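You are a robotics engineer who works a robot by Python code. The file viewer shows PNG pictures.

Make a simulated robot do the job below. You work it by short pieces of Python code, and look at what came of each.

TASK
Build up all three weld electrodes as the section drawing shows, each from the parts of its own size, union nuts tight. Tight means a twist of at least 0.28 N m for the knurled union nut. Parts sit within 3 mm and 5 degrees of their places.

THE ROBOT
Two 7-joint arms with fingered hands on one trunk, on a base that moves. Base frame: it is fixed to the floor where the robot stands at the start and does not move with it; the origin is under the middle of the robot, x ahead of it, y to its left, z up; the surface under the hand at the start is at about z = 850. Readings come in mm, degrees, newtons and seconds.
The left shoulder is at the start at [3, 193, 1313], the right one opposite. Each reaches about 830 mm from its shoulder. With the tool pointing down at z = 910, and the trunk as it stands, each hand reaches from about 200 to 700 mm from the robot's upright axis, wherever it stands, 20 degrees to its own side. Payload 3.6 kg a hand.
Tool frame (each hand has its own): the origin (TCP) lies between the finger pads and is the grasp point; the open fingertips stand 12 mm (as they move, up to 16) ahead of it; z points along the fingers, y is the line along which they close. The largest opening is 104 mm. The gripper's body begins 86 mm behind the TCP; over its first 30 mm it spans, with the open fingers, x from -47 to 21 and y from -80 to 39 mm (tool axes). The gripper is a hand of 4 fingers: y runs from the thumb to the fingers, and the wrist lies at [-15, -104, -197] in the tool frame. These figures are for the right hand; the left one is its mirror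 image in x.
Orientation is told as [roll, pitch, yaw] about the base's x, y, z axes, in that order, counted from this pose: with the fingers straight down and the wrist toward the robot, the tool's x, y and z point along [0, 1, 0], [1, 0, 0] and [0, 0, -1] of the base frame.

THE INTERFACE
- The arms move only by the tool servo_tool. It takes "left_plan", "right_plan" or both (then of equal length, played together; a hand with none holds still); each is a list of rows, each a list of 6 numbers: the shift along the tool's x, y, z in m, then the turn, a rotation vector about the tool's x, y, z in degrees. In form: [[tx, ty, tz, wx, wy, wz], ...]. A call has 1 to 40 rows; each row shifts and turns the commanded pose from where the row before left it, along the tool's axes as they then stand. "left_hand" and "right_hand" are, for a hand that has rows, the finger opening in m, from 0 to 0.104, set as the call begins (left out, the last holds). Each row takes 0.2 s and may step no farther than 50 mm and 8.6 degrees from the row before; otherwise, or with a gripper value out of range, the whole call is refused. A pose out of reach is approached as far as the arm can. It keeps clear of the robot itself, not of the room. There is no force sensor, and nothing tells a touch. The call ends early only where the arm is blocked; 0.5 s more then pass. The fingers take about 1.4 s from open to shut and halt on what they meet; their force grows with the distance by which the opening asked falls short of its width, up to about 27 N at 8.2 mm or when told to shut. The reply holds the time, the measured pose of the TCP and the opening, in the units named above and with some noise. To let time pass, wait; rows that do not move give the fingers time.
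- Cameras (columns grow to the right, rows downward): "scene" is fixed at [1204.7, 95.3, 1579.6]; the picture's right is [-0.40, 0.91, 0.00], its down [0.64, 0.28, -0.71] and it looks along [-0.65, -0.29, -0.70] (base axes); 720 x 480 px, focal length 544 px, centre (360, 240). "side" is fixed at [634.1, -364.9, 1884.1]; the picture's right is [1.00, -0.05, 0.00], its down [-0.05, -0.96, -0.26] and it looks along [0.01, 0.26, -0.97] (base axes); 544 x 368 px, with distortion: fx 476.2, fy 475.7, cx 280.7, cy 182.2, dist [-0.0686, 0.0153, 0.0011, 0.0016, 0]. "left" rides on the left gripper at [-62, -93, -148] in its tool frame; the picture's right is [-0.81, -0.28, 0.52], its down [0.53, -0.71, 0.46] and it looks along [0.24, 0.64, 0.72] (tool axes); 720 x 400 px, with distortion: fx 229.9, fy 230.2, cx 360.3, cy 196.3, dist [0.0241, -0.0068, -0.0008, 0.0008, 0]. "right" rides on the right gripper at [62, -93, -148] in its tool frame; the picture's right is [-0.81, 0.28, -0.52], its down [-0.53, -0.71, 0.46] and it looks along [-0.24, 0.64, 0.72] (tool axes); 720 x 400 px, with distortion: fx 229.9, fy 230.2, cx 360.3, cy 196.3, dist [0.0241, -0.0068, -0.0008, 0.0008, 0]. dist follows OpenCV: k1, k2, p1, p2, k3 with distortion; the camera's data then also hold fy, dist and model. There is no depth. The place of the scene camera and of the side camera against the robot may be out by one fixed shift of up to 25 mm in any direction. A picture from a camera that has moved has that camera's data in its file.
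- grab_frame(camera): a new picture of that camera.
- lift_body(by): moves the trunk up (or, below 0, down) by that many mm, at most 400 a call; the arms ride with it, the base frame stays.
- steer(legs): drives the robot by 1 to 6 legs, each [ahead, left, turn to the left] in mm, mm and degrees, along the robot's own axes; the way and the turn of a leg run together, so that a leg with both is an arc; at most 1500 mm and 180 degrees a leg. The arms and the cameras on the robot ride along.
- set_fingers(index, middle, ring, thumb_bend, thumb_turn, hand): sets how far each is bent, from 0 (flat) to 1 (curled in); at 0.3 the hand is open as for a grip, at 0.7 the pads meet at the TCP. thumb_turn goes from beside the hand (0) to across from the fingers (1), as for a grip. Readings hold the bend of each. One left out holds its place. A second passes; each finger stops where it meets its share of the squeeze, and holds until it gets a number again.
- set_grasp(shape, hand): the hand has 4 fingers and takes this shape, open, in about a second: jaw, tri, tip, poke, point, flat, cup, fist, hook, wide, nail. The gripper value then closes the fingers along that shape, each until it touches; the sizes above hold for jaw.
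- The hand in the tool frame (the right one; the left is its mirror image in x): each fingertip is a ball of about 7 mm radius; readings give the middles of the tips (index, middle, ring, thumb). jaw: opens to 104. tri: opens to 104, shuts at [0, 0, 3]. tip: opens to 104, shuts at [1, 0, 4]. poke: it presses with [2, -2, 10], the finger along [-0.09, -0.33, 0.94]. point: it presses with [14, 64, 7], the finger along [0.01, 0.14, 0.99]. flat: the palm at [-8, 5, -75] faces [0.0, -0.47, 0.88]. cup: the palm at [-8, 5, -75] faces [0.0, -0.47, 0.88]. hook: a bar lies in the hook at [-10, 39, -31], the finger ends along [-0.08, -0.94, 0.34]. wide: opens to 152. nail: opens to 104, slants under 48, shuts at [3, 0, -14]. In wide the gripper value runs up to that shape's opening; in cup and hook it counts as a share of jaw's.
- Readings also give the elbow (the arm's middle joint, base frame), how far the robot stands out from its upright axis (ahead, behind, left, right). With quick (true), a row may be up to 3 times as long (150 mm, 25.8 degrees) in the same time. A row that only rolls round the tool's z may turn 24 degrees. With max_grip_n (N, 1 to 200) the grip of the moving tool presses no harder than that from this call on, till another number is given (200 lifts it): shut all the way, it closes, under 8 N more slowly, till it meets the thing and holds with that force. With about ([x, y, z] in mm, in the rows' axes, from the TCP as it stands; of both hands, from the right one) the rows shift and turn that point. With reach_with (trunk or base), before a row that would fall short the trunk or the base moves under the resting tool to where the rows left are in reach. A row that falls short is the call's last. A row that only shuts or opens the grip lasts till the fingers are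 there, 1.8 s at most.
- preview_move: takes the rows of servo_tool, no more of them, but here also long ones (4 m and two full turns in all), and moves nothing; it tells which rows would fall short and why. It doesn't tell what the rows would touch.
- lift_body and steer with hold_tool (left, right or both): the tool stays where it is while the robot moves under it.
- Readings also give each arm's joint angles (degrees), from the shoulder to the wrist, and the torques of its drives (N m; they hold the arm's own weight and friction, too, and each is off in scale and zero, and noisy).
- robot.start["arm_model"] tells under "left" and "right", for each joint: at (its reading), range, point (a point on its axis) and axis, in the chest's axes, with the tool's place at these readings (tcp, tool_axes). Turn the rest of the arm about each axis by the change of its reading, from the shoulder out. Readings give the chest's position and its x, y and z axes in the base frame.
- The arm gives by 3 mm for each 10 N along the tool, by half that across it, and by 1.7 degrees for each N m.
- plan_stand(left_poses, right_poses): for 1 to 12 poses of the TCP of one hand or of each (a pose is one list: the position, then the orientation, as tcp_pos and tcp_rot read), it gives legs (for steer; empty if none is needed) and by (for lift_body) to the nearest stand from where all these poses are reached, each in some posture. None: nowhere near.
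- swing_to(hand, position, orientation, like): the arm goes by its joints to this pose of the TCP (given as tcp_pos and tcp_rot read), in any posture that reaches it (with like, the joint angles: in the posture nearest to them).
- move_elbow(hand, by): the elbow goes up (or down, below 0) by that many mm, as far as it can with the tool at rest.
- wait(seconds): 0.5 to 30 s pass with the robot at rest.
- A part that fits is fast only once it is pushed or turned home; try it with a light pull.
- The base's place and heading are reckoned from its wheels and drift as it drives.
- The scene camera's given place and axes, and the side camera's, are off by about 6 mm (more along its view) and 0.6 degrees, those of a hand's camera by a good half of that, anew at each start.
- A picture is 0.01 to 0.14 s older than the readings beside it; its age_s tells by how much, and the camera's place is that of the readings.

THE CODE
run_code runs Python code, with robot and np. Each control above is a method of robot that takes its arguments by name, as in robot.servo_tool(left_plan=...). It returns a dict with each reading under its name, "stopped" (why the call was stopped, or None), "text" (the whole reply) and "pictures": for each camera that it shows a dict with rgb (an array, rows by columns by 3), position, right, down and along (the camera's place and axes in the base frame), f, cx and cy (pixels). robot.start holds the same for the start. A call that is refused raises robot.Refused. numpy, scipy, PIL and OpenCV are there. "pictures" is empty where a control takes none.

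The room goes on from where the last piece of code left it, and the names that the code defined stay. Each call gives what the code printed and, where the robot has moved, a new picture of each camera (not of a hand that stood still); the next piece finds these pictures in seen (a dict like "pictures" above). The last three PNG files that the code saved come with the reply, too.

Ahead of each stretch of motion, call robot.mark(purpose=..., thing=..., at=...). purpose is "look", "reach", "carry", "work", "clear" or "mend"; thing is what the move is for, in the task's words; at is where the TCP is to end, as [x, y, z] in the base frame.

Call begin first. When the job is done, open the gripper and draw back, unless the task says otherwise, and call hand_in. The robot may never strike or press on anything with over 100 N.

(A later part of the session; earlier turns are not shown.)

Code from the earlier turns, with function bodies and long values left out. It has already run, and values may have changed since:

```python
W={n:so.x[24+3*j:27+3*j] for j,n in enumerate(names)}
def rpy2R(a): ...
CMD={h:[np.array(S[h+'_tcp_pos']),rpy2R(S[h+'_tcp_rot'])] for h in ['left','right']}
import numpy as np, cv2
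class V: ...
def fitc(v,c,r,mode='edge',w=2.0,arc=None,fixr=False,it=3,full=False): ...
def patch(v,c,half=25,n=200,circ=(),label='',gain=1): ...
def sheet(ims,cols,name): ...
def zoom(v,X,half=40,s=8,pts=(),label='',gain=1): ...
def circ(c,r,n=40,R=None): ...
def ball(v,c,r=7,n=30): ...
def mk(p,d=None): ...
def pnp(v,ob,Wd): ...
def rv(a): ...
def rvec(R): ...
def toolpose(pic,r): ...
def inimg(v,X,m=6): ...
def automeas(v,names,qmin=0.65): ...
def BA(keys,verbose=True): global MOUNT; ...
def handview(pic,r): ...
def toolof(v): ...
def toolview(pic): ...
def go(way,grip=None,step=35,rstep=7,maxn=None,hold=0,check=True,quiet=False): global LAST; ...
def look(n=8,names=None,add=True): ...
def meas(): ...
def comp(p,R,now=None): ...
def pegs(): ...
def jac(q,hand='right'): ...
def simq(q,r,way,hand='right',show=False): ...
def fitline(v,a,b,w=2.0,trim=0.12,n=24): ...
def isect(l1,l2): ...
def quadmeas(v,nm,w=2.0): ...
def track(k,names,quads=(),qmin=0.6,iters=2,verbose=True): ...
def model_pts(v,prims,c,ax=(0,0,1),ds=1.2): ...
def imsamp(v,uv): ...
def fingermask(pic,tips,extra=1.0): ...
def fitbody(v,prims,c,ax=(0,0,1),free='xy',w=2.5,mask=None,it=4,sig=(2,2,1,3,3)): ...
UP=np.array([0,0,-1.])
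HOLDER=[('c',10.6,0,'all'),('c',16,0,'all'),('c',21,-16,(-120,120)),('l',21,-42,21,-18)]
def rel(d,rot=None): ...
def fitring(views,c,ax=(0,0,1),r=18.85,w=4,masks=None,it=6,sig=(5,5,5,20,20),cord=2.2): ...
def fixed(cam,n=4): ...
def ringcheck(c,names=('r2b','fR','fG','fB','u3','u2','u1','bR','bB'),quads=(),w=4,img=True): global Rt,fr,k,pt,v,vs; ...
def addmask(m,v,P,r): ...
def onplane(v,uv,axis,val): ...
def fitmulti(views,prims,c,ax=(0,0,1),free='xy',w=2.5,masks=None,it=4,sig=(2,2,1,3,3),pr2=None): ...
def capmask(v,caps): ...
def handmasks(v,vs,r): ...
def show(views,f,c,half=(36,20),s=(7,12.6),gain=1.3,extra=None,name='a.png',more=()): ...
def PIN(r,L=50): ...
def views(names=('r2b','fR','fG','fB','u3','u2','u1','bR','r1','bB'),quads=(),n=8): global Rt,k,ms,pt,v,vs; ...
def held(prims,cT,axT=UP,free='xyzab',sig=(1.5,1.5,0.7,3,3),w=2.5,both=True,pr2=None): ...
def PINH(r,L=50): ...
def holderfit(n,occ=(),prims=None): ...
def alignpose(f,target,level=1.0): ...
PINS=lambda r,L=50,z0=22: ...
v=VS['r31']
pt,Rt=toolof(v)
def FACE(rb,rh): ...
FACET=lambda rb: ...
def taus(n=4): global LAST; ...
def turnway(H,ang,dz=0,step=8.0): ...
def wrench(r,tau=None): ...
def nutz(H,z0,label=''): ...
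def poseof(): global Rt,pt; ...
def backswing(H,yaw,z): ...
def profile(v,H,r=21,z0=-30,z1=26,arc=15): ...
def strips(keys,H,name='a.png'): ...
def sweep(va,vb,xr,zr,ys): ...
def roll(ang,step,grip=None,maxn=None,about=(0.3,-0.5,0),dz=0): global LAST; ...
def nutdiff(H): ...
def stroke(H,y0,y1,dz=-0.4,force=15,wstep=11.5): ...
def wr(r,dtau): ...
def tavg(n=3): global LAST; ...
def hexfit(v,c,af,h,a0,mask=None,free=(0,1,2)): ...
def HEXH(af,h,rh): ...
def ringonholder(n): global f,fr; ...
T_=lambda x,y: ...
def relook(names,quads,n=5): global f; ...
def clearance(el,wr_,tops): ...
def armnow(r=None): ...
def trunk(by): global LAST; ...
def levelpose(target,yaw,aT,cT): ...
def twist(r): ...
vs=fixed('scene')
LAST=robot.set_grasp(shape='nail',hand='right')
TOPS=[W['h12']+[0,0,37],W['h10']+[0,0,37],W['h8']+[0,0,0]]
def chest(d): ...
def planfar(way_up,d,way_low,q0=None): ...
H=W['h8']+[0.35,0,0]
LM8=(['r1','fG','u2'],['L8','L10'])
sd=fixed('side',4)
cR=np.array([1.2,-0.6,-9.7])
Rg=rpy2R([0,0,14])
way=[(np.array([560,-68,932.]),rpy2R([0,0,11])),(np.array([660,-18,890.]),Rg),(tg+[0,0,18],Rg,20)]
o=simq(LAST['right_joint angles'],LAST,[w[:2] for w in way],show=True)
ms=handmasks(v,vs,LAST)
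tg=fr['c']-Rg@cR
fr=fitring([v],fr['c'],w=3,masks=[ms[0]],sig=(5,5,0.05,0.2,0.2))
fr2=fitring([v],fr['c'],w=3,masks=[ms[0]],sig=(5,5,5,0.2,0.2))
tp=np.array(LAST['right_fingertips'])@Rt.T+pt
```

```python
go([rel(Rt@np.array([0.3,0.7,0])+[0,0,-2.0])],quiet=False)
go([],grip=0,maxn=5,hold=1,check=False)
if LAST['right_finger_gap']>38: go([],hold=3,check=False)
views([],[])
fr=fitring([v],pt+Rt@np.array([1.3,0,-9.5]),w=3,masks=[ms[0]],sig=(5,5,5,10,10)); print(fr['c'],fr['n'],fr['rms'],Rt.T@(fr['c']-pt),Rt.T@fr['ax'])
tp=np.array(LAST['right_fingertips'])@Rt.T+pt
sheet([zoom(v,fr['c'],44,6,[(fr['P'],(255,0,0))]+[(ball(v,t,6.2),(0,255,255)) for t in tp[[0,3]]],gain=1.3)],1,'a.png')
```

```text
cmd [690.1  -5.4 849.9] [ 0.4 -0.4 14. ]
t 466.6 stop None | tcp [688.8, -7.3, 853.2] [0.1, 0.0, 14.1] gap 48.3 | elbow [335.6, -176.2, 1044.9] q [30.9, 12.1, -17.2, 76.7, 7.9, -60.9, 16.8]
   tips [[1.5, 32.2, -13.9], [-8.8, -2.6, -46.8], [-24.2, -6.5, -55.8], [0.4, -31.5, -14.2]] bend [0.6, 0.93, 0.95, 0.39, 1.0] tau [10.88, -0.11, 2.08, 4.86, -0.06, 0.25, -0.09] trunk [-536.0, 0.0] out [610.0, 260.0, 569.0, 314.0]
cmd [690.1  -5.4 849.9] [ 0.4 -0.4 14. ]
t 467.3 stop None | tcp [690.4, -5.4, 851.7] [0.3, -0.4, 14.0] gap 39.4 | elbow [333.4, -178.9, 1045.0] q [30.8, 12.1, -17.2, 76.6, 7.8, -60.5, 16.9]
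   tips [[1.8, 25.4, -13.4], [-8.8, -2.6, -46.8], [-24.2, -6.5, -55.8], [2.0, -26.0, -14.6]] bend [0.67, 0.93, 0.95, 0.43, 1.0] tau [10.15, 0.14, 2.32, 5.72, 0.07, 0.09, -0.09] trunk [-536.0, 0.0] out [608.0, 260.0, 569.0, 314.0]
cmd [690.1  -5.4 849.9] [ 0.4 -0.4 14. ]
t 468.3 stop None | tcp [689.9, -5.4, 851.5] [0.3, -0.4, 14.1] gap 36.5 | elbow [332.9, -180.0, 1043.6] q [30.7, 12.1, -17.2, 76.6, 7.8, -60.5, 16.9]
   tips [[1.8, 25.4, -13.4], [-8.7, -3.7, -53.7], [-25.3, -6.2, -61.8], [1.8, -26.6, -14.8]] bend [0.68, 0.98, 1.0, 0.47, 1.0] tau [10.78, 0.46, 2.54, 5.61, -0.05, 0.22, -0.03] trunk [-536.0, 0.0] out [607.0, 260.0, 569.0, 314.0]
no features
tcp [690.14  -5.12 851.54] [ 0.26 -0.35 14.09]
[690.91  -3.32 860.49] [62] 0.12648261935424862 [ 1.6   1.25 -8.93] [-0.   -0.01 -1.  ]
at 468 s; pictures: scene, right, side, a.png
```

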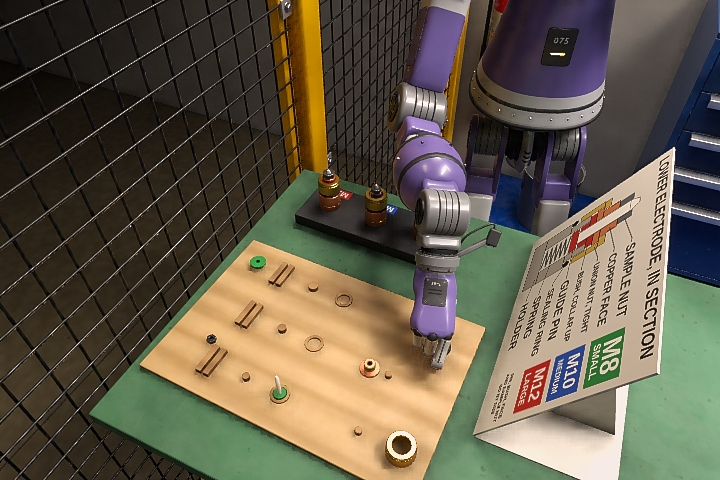

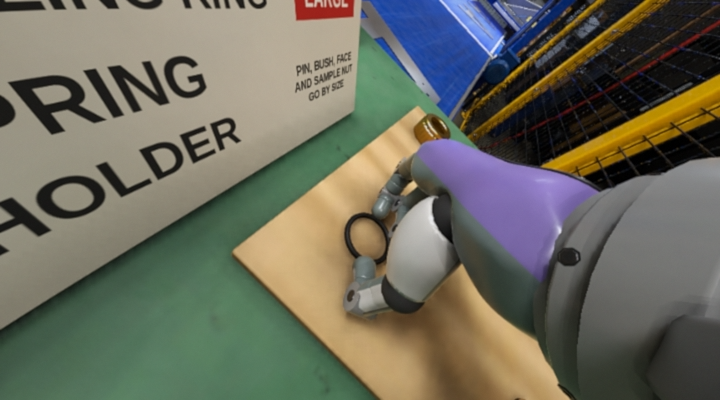

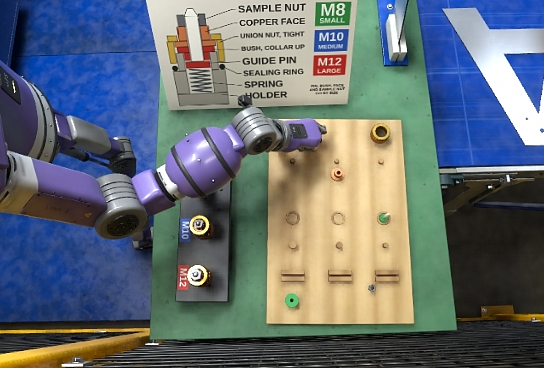

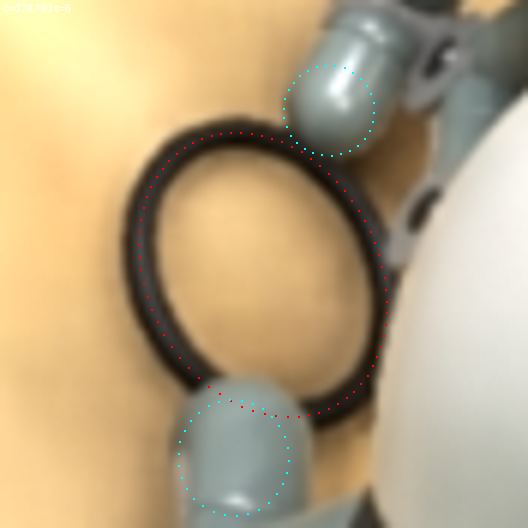

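```python
robot.mark(purpose='carry',thing='sealing ring',at=[476,-102,907])
go([rel([0,0,24])+(8,)])
views([],[])
fr=fitring([v],pt+Rt@np.array([1.3,0,-9.5]),w=3,masks=[ms[0]],sig=(5,5,5,10,10)); print(fr['c'],fr['n'],fr['rms'],Rt.T@(fr['c']-pt),Rt.T@fr['ax'])
tp=np.array(LAST['right_fingertips'])@Rt.T+pt
sheet([zoom(v,fr['c'],44,6,[(fr['P'],(255,0,0))]+[(ball(v,t,6.2),(0,255,255)) for t in tp[[0,3]]],gain=1.3)],1,'a.png')
```

```text
cmd [690.1  -5.4 873.9] [ 0.4 -0.4 14. ]
t 469.3 stop None | tcp [689.4, -5.4, 873.9] [0.3, -0.1, 14.0] gap 36.4 | elbow [338.7, -182.3, 1045.6] q [31.3, 12.6, -16.9, 80.5, 8.3, -65.0, 16.9]
   tips [[1.8, 25.4, -13.4], [-7.4, -3.1, -56.5], [-25.0, -4.7, -63.5], [1.8, -26.6, -14.8]] bend [0.67, 1.0, 1.0, 0.47, 1.0] tau [13.47, -0.27, 2.65, 6.47, -0.12, 0.51, -0.03] trunk [-536.0, 0.0] out [608.0, 260.0, 569.0, 317.0]
no features
tcp [689.65  -5.48 873.94] [ 0.28 -0.09 13.99]
[690.36  -3.49 883.07] [64] 0.06636597706626336 [ 1.81  1.19 -9.12] [-0.02  0.01 -1.  ]
at 469 s; pictures: scene, right, side, a.png
```

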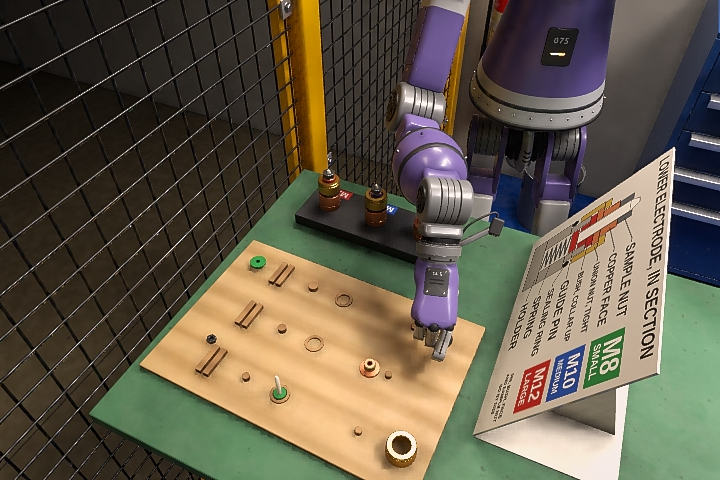

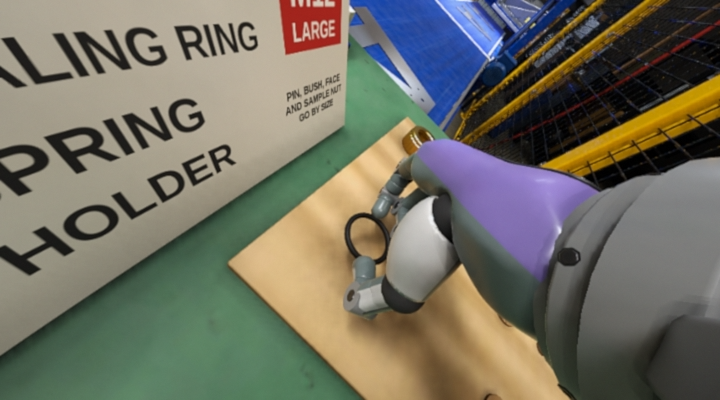

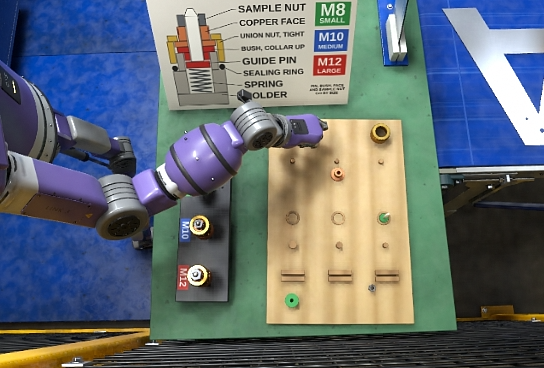

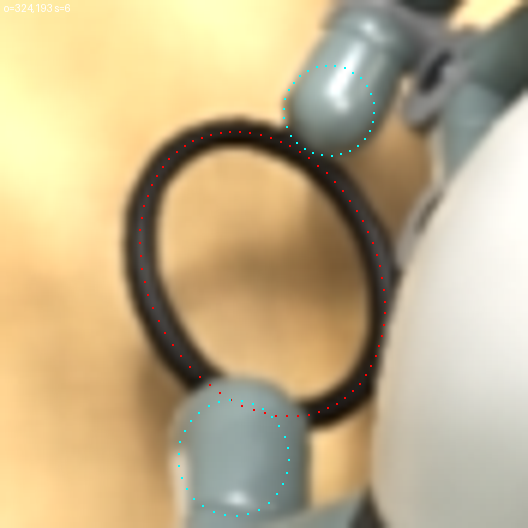

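```python
RT=np.array([1.8,0.9,-9.3]); Rp=rpy2R([0,0,10]); pp=H+[0,0,7]-Rp@RT+[-0.3,0.5,-1.5]
way=[(np.array([620,-36,912.]),rpy2R([0,0,12])),(np.array([540,-74,936.]),Rp),(pp+[16,7,8],Rp,26),(pp,Rp,18)]
go(way,step=32)
views(*LM8)
fr=fitring([v],pt+Rt@RT,Rt@UP,w=3,masks=[ms[0]],sig=(3,3,0.5,5,5)); print('hand only',Rt.T@(fr['c']-pt),Rt.T@fr['ax'])
ringonholder('h8')
```

```text
cmd [ 475.8 -102.1  924.7] [ 0.  0. 10.]
t 472.0 stop None | tcp [474.5, -102.5, 926.9] [0.0, 0.4, 9.9] gap 36.3 | elbow [156.1, -296.9, 1031.0] q [-9.6, 24.2, -6.2, 136.3, 6.4, -81.5, 26.4]
   tips [[1.8, 25.4, -13.4], [-7.4, -3.1, -56.5], [-25.0, -4.7, -63.5], [1.8, -26.6, -14.8]] bend [0.67, 1.0, 1.0, 0.47, 1.0] tau [3.45, 2.67, 2.84, 6.18, -0.24, 0.5, -0.07] trunk [-536.0, 0.0] out [479.0, 260.0, 569.0, 384.0]
r112 n 9 rms 0.16 d [-0.34 -0.63  1.11 -0.01  0.13 -0.01] {}
tcp [ 475.83 -102.44  926.32] [-0.15  0.31  9.83]
hand only [ 1.82  1.15 -9.11] [-0.04  0.   -1.  ]
two views [ 2.12  0.74 -9.73] [-0.04  0.01 -1.  ] [58, 25]
holder fit-map [-0.65  0.01  0.  ] [137] 0.66 tool [ 1.76  0.12 -2.2 ]
to go [ 0.06 -0.5  -7.53]
at 472 s; pictures: scene, right, side, a.png
```

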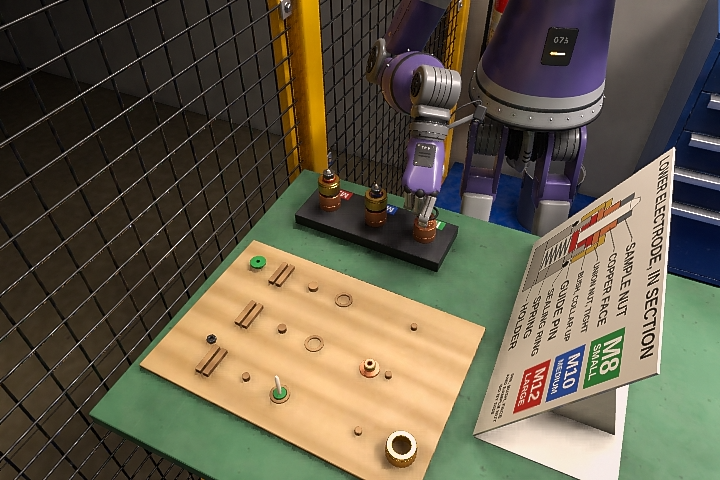

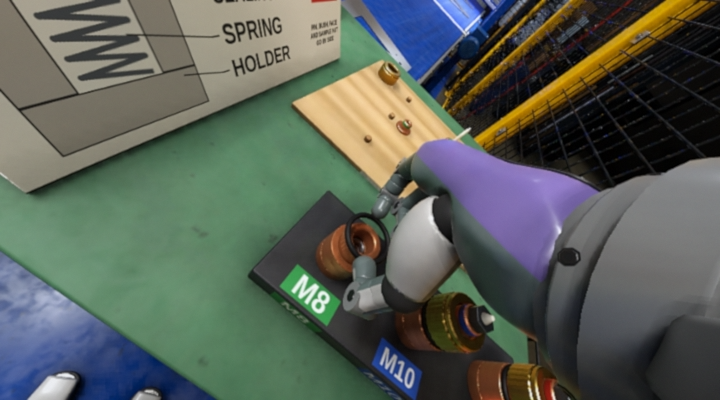

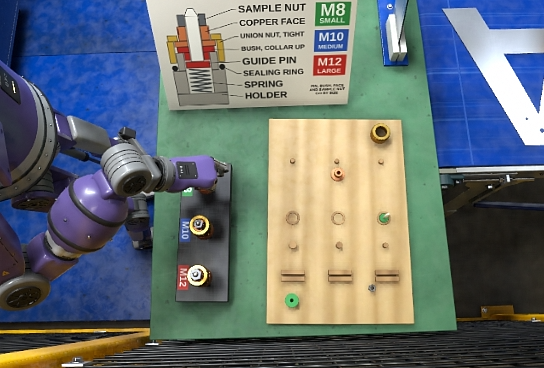

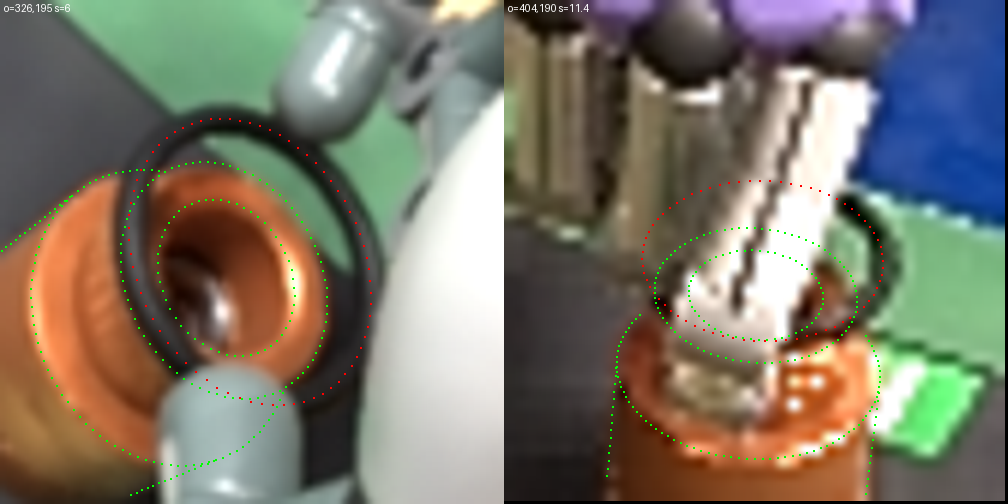

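```python
f=dict(cT=np.array([1.9,1.0,-9.3]),ax=Rt@np.array([-0.035,0.005,-1])); ctr=W['h8']+[-0.1,0,0]
go([alignpose(f,ctr+[0,0,3.0],0.8)+(4.5,)])
views(*LM8)
fr=fitring([v],pt+Rt@f['cT'],Rt@np.array([-0.035,0,-1]),w=3,masks=[ms[0]],sig=(3,3,0.3,5,5)); print('hand only',Rt.T@(fr['c']-pt),fr['ax'],fr['c']-W['h8'])
fh=holderfit('h8',[(P,P,3.2) for P in fr['P']])
sheet([zoom(x,fr['c'],h_,s_,[(fr['P'],(255,0,0)),(model_pts(x,HOLDER,fh['c'])[0],(0,255,0))],gain=1.6) for x,h_,s_ in [(v,42,6),(vs,22,11.4)]],2,'a.png')
```

```text
cmd [ 475.6 -102.7  920.7] [-1.5 -0.5 10. ]
t 472.5 stop None | tcp [475.7, -103.9, 922.3] [-1.5, 0.1, 9.8] gap 36.3 | elbow [156.1, -293.0, 1031.7] q [-9.8, 24.0, -7.4, 135.8, 4.0, -81.1, 26.3]
   tips [[1.8, 25.4, -13.4], [-7.4, -3.1, -56.5], [-25.0, -4.7, -63.5], [1.8, -26.6, -14.8]] bend [0.67, 1.0, 1.0, 0.47, 1.0] tau [3.18, 2.33, 3.1, 6.16, -0.32, 0.6, -0.02] trunk [-536.0, 0.0] out [479.0, 260.0, 569.0, 382.0]
r113 n 8 rms 0.10 d [-0.48 -0.45 -0.16 -0.01 -0.01 -0.07] {}
tcp [ 475.93 -103.03  922.32] [-1.57  0.06  9.88]
hand only [ 1.84  1.08 -9.24] [ 0.01 -0.01  1.  ] [ 0.34 -0.08  2.99]
holder fit-map [-0.35 -0.04  0.  ] [152] 0.69 tool [ 2.08  0.41 -6.25]
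at 473 s; pictures: scene, right, side, a.png
```

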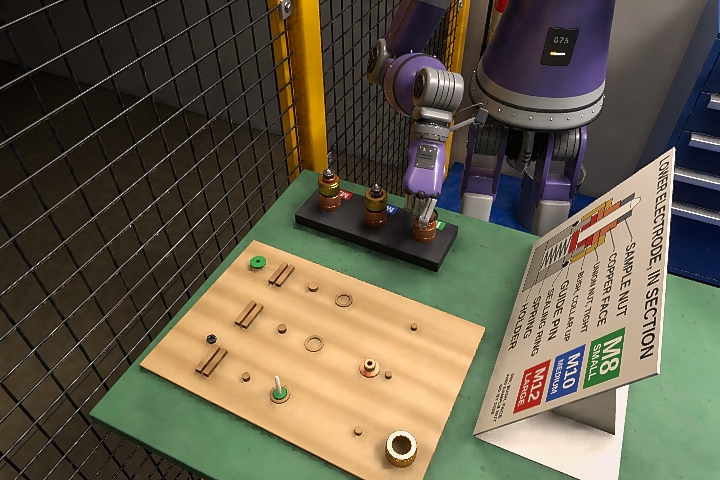

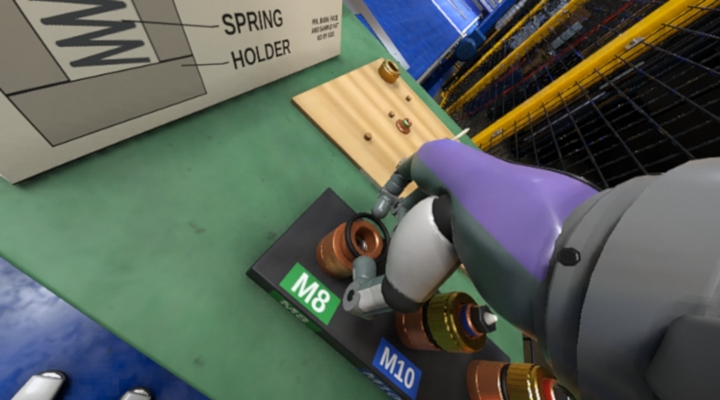

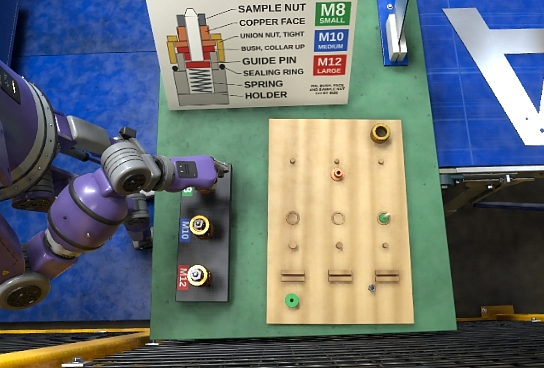

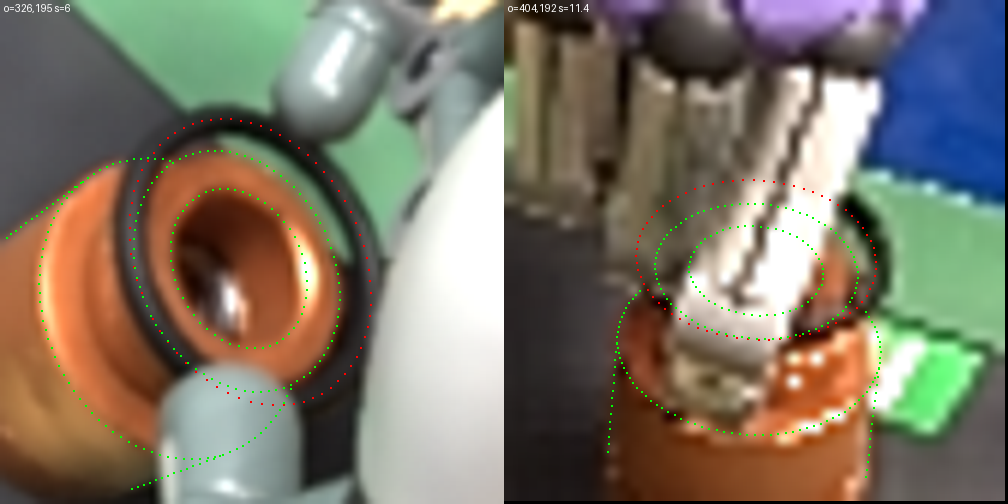

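```python
f=dict(cT=np.array([1.85,1.05,-9.3]),ax=np.array([0,0,1.])); ctr=W['h8']+[-0.25,0,0]
go([alignpose(f,ctr+[0,0,1.0],0)+(2,),alignpose(f,ctr+[0,0,-12.3],0)+(3.4,)])
views(*LM8)
fr=fitring([v],pt+Rt@f['cT'],Rt@np.array([-0.035,0,-1]),w=3,masks=[ms[0]],sig=(3,3,1,5,5)); print('hand only',Rt.T@(fr['c']-pt),fr['ax'],fr['c']-W['h8'])
sheet([zoom(x,fr['c'],h_,s_,[(fr['P'],(255,0,0))],gain=1.6) for x,h_,s_ in [(v,42,6),(vs,22,11.4)]],2,'a.png')
```

```text
cmd [ 475.  -102.6  905.3] [-1.5 -0.5 10. ]
t 474.0 stop None | tcp [476.1, -103.1, 906.2] [-1.5, 0.1, 9.8] gap 34.5 | elbow [149.3, -292.1, 1029.4] q [-10.9, 23.6, -7.9, 133.5, 3.0, -77.8, 26.4]
   tips [[1.1, 24.1, -14.3], [-7.4, -3.1, -56.5], [-25.0, -4.7, -63.5], [0.7, -25.3, -15.3]] bend [0.69, 1.0, 1.0, 0.49, 1.0] tau [2.78, 2.09, 2.53, 6.61, -0.2, 0.64, -0.02] trunk [-536.0, 0.0] out [479.0, 260.0, 569.0, 380.0]
r114 n 6 rms 0.08 d [ 0.1   0.4  -0.32 -0.08  0.   -0.05] {}
tcp [ 475.53 -103.15  906.41] [-1.6   0.17  9.84]
hand only [ 1.03  2.39 -6.9 ] [ 0.01 -0.    1.  ] [  1.39  -0.84 -15.24]
at 474 s; pictures: scene, right, side, a.png
```

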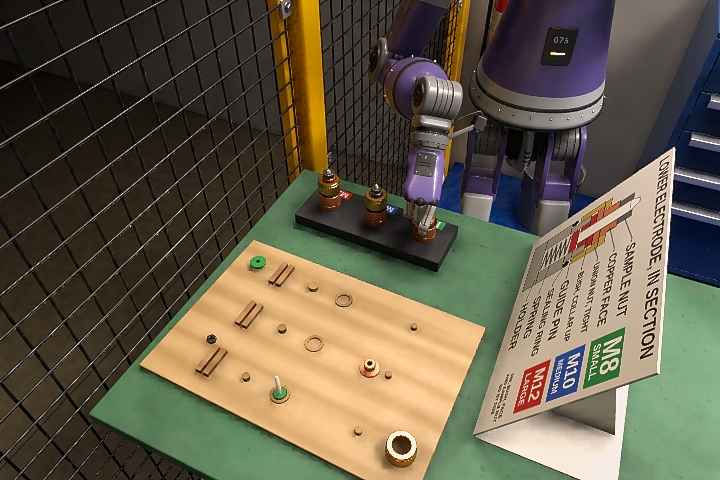

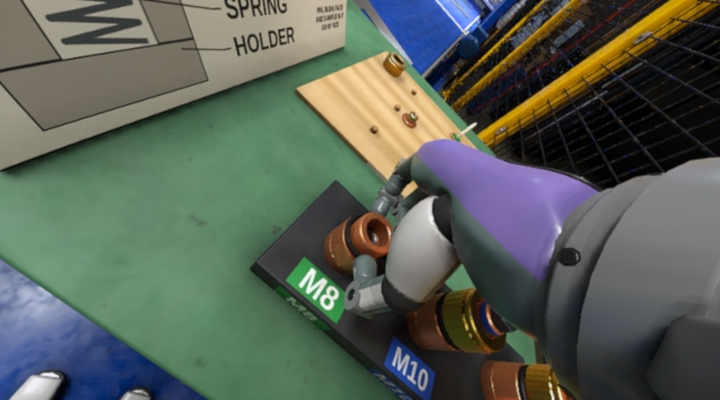

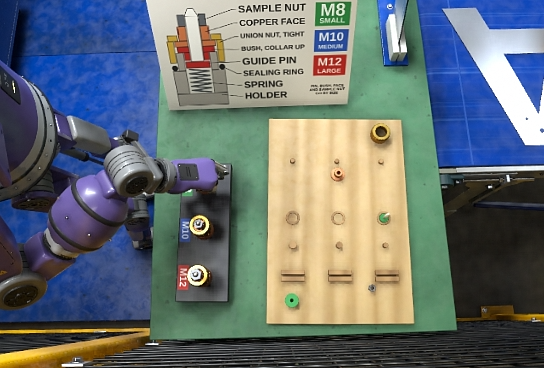

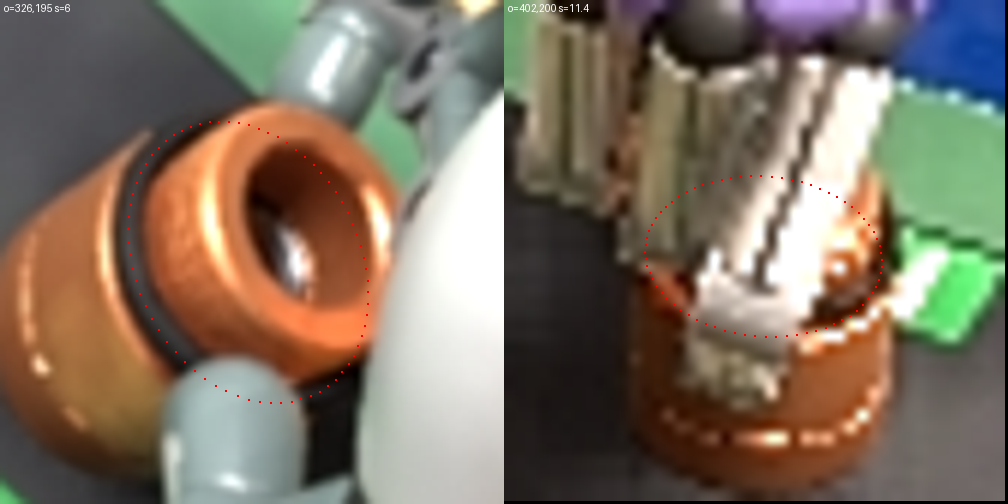

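```python
robot.mark(purpose='clear',thing='sealing ring',at=[482,-103,938])
go([],grip=48,hold=1,check=False,quiet=True)
go([rel([0,0,22])+(11,),(CMD['right'][0]+[6,0,32],rpy2R([0,0,10]),14)])
views(*LM8); sd=fixed('side',4)
fr=fitring([v],W['h8']+[0,0,-13.8],w=2,masks=[ms[0]|capmask(v,[(W['h8']+[0,0,-2],W['h8']+[0,0,-1],16.3)])],sig=(0.5,0.5,3,1,1)); print(fr['c']-W['h8'],fr['ax'],fr['n'])
fp=fitmulti([vs,sd],PIN(3.1,49),np.r_[W['pG'][:2],860.0],free='xyz',sig=(2,2,2,1,1)); print('pin',fp['c'],fp['n'],fp['inl'])
sheet([zoom(x,fr['c'],h_,s_,[(fr['P'],(255,0,0))],gain=1.6) for x,h_,s_ in [(v,42,6),(vs,22,11.4)]]+[zoom(vs,fp['c']+[0,0,22],22,11.4,[(fp['P'][0],(255,0,0))])],3,'a.png')
o=planfar([([600,-132,985],[0,0,2]),([846,-190,995],[0,0,-4])],58,[([858,-193,930],[0,0,-4]),([862.5,-194,881],[0,0,-4]),([862.5,-194,900],[0,0,-4]),([846,-190,935],[0,0,-4])])
```

```text
cmd [ 481.  -102.6  937.3] [ 0.  0. 10.]
t 476.4 stop None | tcp [481.1, -102.7, 940.0] [-0.2, 0.3, 9.9] gap 47.7 | elbow [167.2, -297.8, 1028.6] q [-7.7, 24.3, -5.7, 137.2, 7.4, -84.3, 26.0]
   tips [[1.1, 30.3, -13.1], [-7.3, -4.5, -46.7], [-24.9, -7.6, -55.8], [1.5, -31.6, -13.6]] bend [0.6, 0.93, 0.95, 0.38, 1.0] tau [3.98, 3.21, 2.67, 6.32, -0.15, 0.5, 0.0] trunk [-536.0, 0.0] out [479.0, 260.0, 569.0, 385.0]
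r115 n 7 rms 0.14 d [-0.7   0.03  0.67 -0.03  0.08  0.09] {}
tcp [ 481.43 -102.76  938.76] [-0.26  0.23  9.77]
[  0.18  -0.63 -12.92] [-0.09  0.01  1.  ] [34]
pin [ 861.31 -192.08  857.23] [48, 48] 0.6770833333333334
[ 600 -132  985] q [ 15.  25.  -2. 121.  14. -92.  25.] elbow [ 277. -273. 1038.] wrist [ 496. -151. 1182.]
[ 846 -190  995] q [ 63.  23.  -8.  43.  14. -62.   9.] elbow [ 452. -208. 1174.] wrist [ 741. -198. 1192.]
after trunk [ 63.  26.  -5.  63.  16. -72.  12.] [ 459. -224. 1071.] [ 68.  47. 127.]
[ 858 -193  930] q [ 66.  25.  -6.  57.  16. -68.  10.] elbow [ 468. -219. 1080.] wrist [ 753. -201. 1127.]
[ 862. -194.  881.] q [ 66.  24.  -6.  48.  15. -59.   9.] elbow [ 468. -210. 1077.] wrist [ 757. -202. 1078.]
[ 862. -194.  900.] q [ 66.  24.  -6.  51.  15. -62.   9.] elbow [ 468. -213. 1079.] wrist [ 757. -202. 1097.]
[ 846 -190  935] q [ 63.  26.  -5.  63.  16. -71.  12.] elbow [ 459. -224. 1070.] wrist [ 741. -198. 1132.]
[[79.0, 54.0, 130.0], [82.0, 51.0, 123.0], [82.0, 53.0, 126.0], [68.0, 46.0, 126.0]]
at 476 s; pictures: scene, right, side, a.png
```

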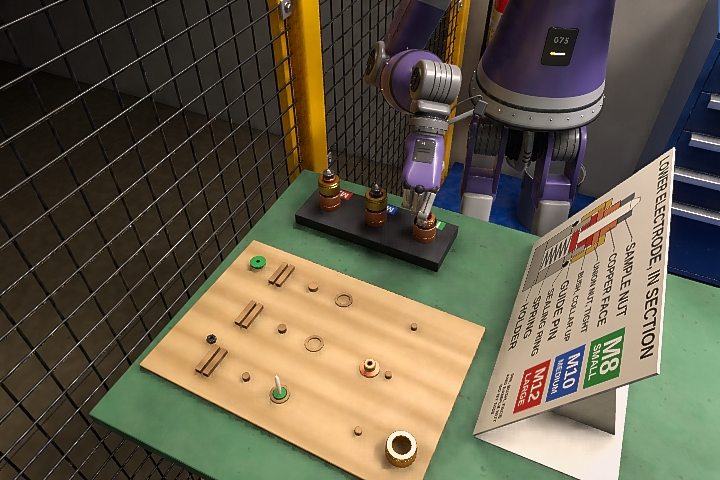

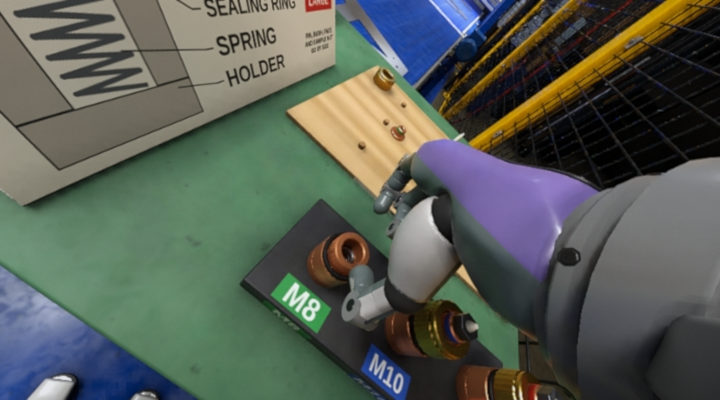

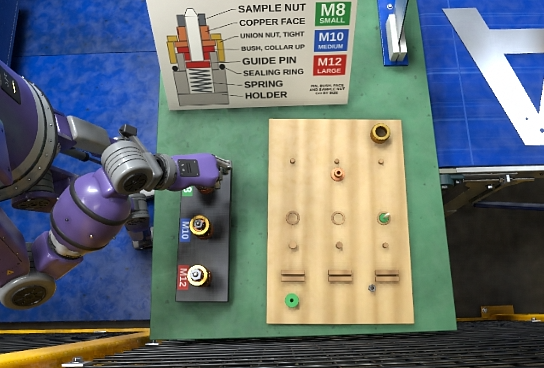

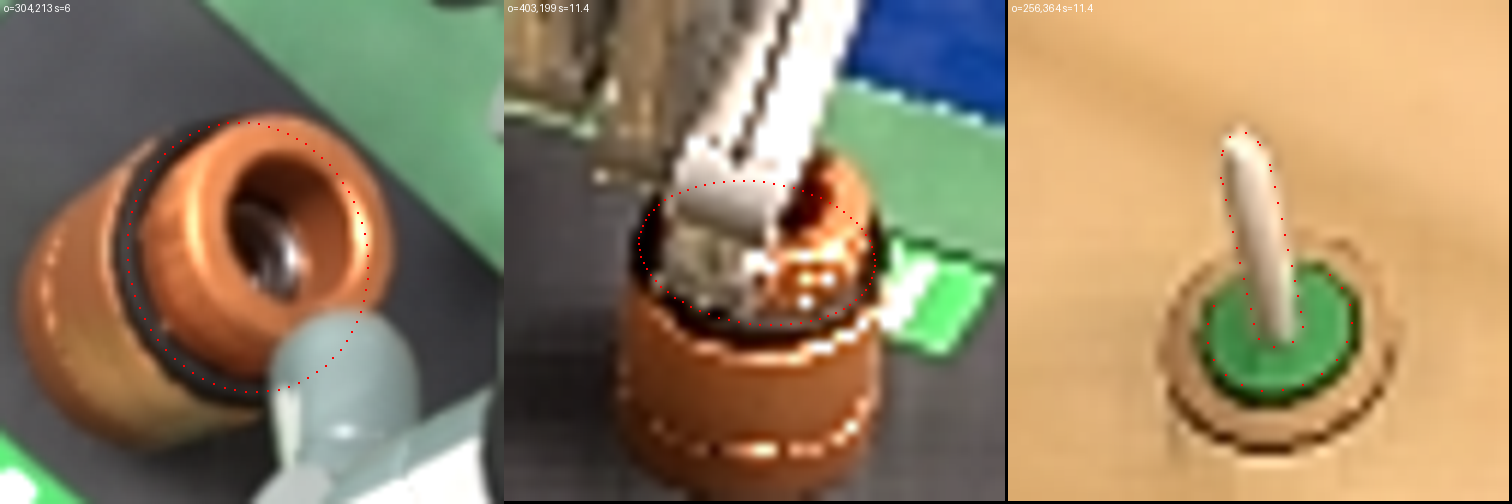

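```python
cP=np.array([3.1,-1.3,20.5]); pb=np.array([861.4,-191.6,859.1]); Rg=rpy2R([0,0,-4]); tg=pb-Rg@cP
robot.mark(purpose='reach',thing='guide pin M8',at=np.round(tg).tolist())
go([(np.array([600,-128,975.]),rpy2R([0,0,3])),(np.array([846,-190,995.]),Rg)],grip=24,step=42)
trunk(-58)
go([(tg+[0,0,27],Rg,20)])
views(['fG','u2'],[]); armnow()
f=fitmulti([v,vs],PIN(3.1,49),pb,masks=ms,free='xy'); print(f['c'],f['n'],f['inl'],'tool',Rt.T@(f['c']-pt))
f1=fitmulti([v],PIN(3.1,49),pb,masks=ms,free='xy'); print(f1['c'],f1['n'],f1['inl'],'tool',Rt.T@(f1['c']-pt))
show([v,vs],f1 if False else f,f['c']+[0,0,24],half=(40,24),s=(6,10))
```

```text
cmd [ 846. -190.  995.] [ 0.  0. -4.]
t 479.1 stop None | tcp [846.3, -191.0, 995.3] [-0.3, 0.5, -3.9] gap 25.0 | elbow [453.2, -204.7, 1178.8] q [63.5, 22.3, -8.1, 41.3, 13.8, -62.2, 8.3]
   tips [[2.2, 18.4, -13.8], [-7.3, -4.5, -46.7], [-24.9, -7.3, -54.5], [2.4, -19.5, -15.0]] bend [0.72, 0.93, 0.95, 0.5, 1.0] tau [17.26, 2.52, 1.62, 6.87, -0.12, 0.73, -0.02] trunk [-536.0, 0.0] out [706.0, 260.0, 569.0, 448.0]
t 480.3 stop None | tcp [846.6, -192.9, 939.2] [-0.4, 0.2, -4.1] gap 25.0 | elbow [462.0, -215.7, 1070.0] q [63.6, 24.2, -2.1, 63.2, 13.1, -72.6, 9.6]
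   tips [[2.2, 18.4, -13.8], [-7.3, -4.5, -46.7], [-24.9, -7.3, -54.5], [2.4, -19.5, -15.0]] bend [0.72, 0.93, 0.95, 0.5, 1.0] tau [15.88, 3.53, 2.6, 6.58, -0.01, 0.76, -0.06] trunk [-478.0, 58.0] out [705.0, 260.0, 559.0, 449.0]
shoulder [ 215. -153. 1253.] elbow [ 461. -218. 1070.] wrist [ 742. -199. 1137.] pitch 19.1 clear [ 72.  45. 122.]
left [403.8, 585.8, 1100.9] [-12.8, 493.1, 1332.8]
cmd by preview [ 846.2  -190.34  938.  ] guess [ 846. -190.  937.]
cmd [ 862.5 -194.8  906.6] [ 0.  0. -4.]
t 481.2 stop None | tcp [861.4, -195.3, 908.0] [-0.2, 0.2, -3.9] gap 25.0 | elbow [467.9, -210.3, 1079.1] q [66.3, 23.1, -2.7, 52.1, 13.0, -64.1, 7.5]
   tips [[3.1, 19.4, -13.6], [-7.3, -4.5, -46.7], [-24.9, -7.3, -54.5], [2.4, -19.5, -15.0]] bend [0.72, 0.93, 0.95, 0.5, 1.0] tau [16.41, 3.65, 2.53, 6.63, 0.02, 0.65, -0.07] trunk [-478.0, 58.0] out [720.0, 260.0, 559.0, 457.0]
r116 n 2 rms 0.03 d [-0.46 -0.05  0.64 -0.07  0.05  0.03] {}
tcp [ 862.04 -195.12  907.33] [-0.26  0.18 -4.03]
shoulder [ 215. -153. 1253.] elbow [ 469. -209. 1079.] wrist [ 758. -203. 1105.] pitch 19.1 clear [ 84.  52. 124.]
[ 862.27 -191.51  859.1 ] [92, 48] 0.7 tool [ 3.84  0.14 48.21]
[ 860.69 -190.21  859.1 ] [92] 0.6521739130434783 tool [ 5.02 -1.53 48.21]
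at 481 s; pictures: scene, right, left, side, a.png
```

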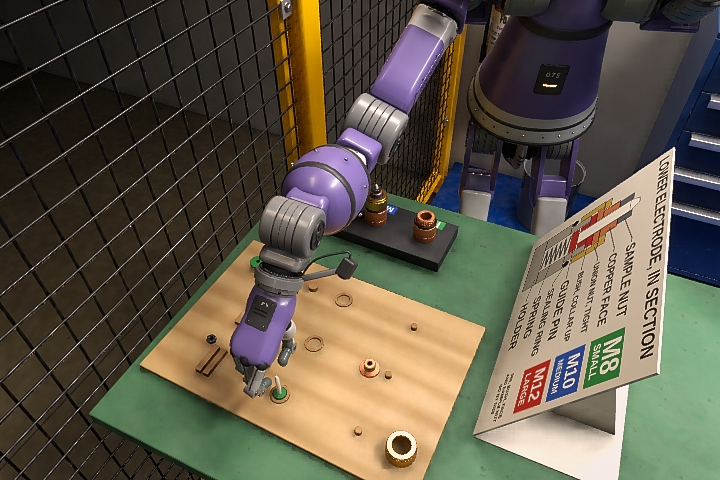

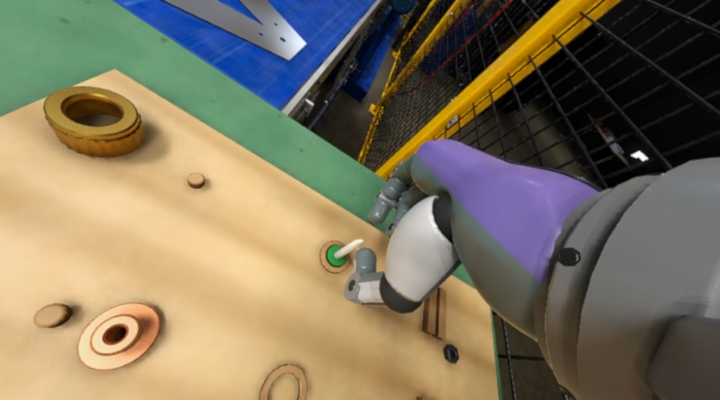

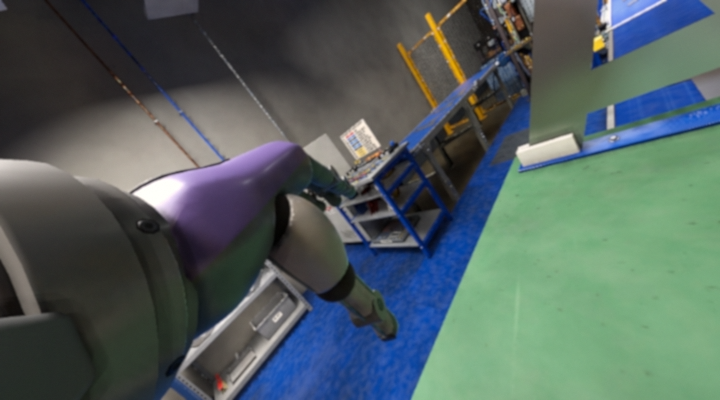

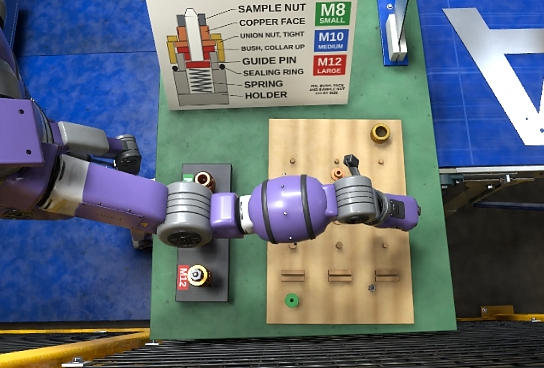

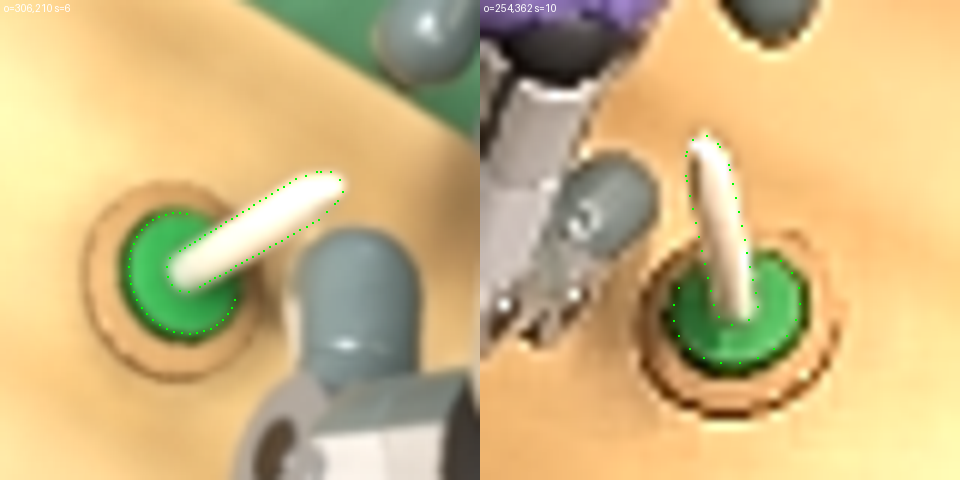

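```python
pb=np.array([862.0,-191.3,859.1]); tg=pb-Rg@cP
go([comp(tg,Rg,(pt,Rt))+(10,)])
views(['fG','u2'],[])
f=fitmulti([v,vs],PIN(3.1,49),pb,masks=ms,free='xy'); print(f['c'],f['n'],f['inl'],'tool',Rt.T@(f['c']-pt))
f1=fitmulti([v],PINS(3.1,49,10),f['c'],masks=ms,free='xy'); print(f1['c'],f1['n'],f1['inl'],'tool',Rt.T@(f1['c']-pt))
show([v,vs],f,f['c']+[0,0,24],half=(40,24),s=(6,10))
```

```text
cmd [ 863.5 -194.2  878.9] [ 0.3 -0.2 -4. ]
t 482.2 stop None | tcp [862.0, -194.7, 878.7] [-0.2, 0.2, -3.9] gap 25.0 | elbow [470.1, -206.3, 1077.4] q [66.1, 22.3, -2.9, 47.1, 12.8, -58.9, 7.1]
   tips [[3.1, 19.4, -13.6], [-7.3, -4.5, -46.7], [-24.9, -7.3, -54.5], [2.4, -19.5, -15.0]] bend [0.72, 0.93, 0.95, 0.5, 1.0] tau [15.94, 3.45, 2.18, 6.49, -0.05, 0.7, -0.04] trunk [-478.0, 58.0] out [721.0, 260.0, 559.0, 456.0]
r117 n 2 rms 0.02 d [-0.53 -0.5   0.63  0.07 -0.02 -0.03] {}
tcp [ 863.31 -193.93  878.58] [-0.2   0.11 -3.85]
[ 862.1  -190.59  859.1 ] [82, 45] 0.5039370078740157 tool [ 3.32 -1.39 19.47]
[ 861.46 -190.09  859.1 ] [50] 0.68 tool [ 3.77 -2.07 19.47]
at 482 s; pictures: scene, right, side, a.png
```

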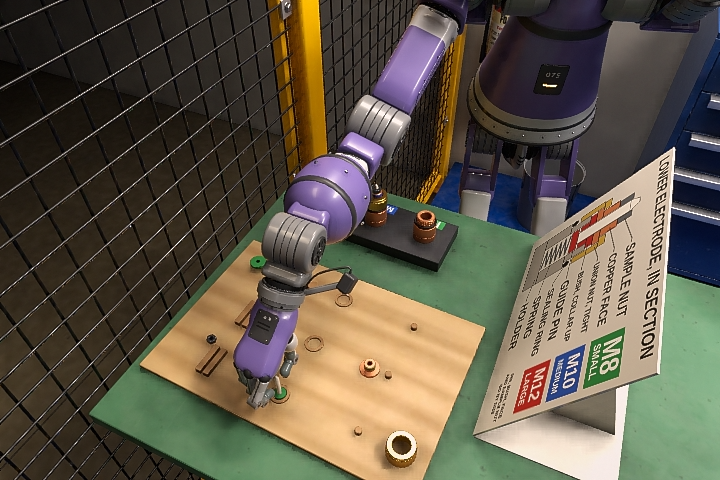

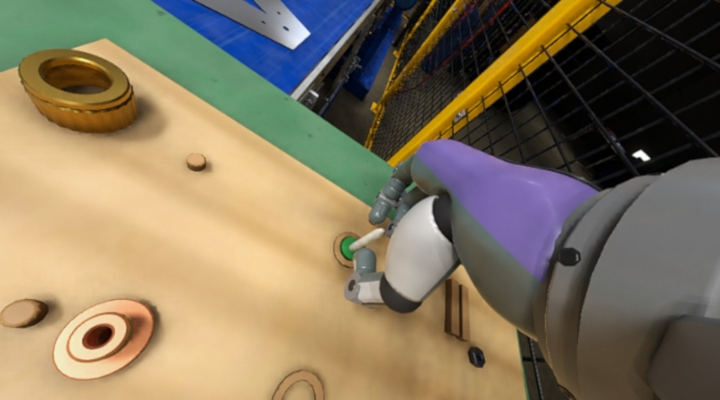

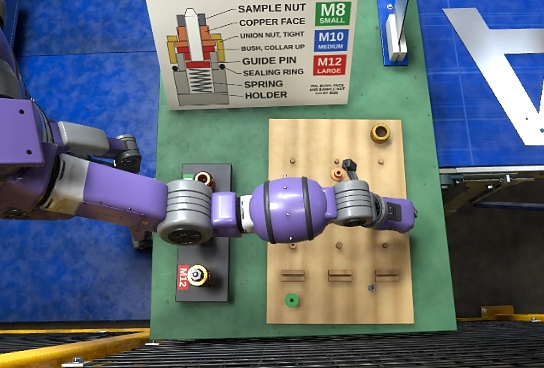

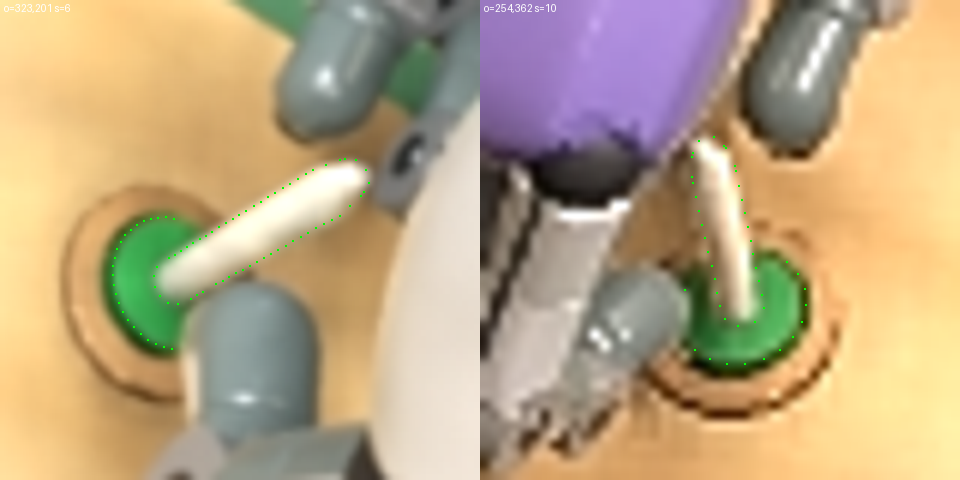

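```python
go([],grip=0,maxn=5,hold=1,check=False)
robot.mark(purpose='carry',thing='guide pin M8',at=[476,-103,935])
pc,Rc=CMD['right']
go([(pc+[0,0,16],Rc,8),(np.array([846,-190,928.]),Rc,20)])
views(['fG','u2'],[]); armnow()
f=held(PINH(3.1,49),(3.3,-1.4,19.5),UP,free='xyab')
show([v,vs],f,f['c']+[0,0,24],half=(40,24),s=(6,10))
```

```text
cmd [ 863.5 -194.2  878.9] [ 0.3 -0.2 -4. ]
t 484.1 stop None | tcp [861.9, -194.9, 878.6] [-0.3, 0.1, -4.0] gap 3.6 | elbow [467.7, -202.5, 1076.2] q [66.0, 22.3, -2.8, 47.2, 12.8, -58.9, 7.1]
   tips [[3.4, 7.4, -14.1], [-8.0, -3.5, -51.7], [-25.2, -6.8, -60.1], [2.5, -11.1, -16.0]] bend [0.76, 0.96, 0.98, 0.5, 1.0] tau [16.54, 3.44, 2.19, 6.39, 0.0, 0.59, -0.01] trunk [-478.0, 58.0] out [712.0, 260.0, 559.0, 457.0]
cmd [ 846. -190.  928.] [ 0.3 -0.2 -4. ]
t 485.4 stop None | tcp [844.5, -190.1, 927.8] [-0.3, 0.1, -4.0] gap 2.2 | elbow [456.6, -216.7, 1064.0] q [62.6, 23.8, -1.9, 62.7, 13.0, -71.0, 9.6]
   tips [[3.4, 7.4, -14.1], [-7.8, -4.7, -56.8], [-25.6, -6.0, -64.0], [2.9, -10.9, -15.3]] bend [0.76, 0.99, 1.0, 0.5, 1.0] tau [16.09, 3.73, 2.9, 6.48, 0.06, 0.6, -0.05] trunk [-478.0, 58.0] out [696.0, 260.0, 559.0, 448.0]
r118 n 2 rms 0.04 d [ 0.21 -0.24  0.57  0.19 -0.   -0.13] {}
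tcp [ 846.14 -189.9   927.94] [-0.32 -0.08 -3.83]
shoulder [ 215. -153. 1253.] elbow [ 458. -216. 1066.] wrist [ 741. -198. 1125.] pitch 19.1 clear [ 69.  41. 118.]
held [ 843.04 -186.55  908.42] tool [ 3.24 -3.35 19.5 ] [-0.009, 0.043, -0.999] [72, 44] 0.62
at 485 s; pictures: scene, right, side, a.png
```

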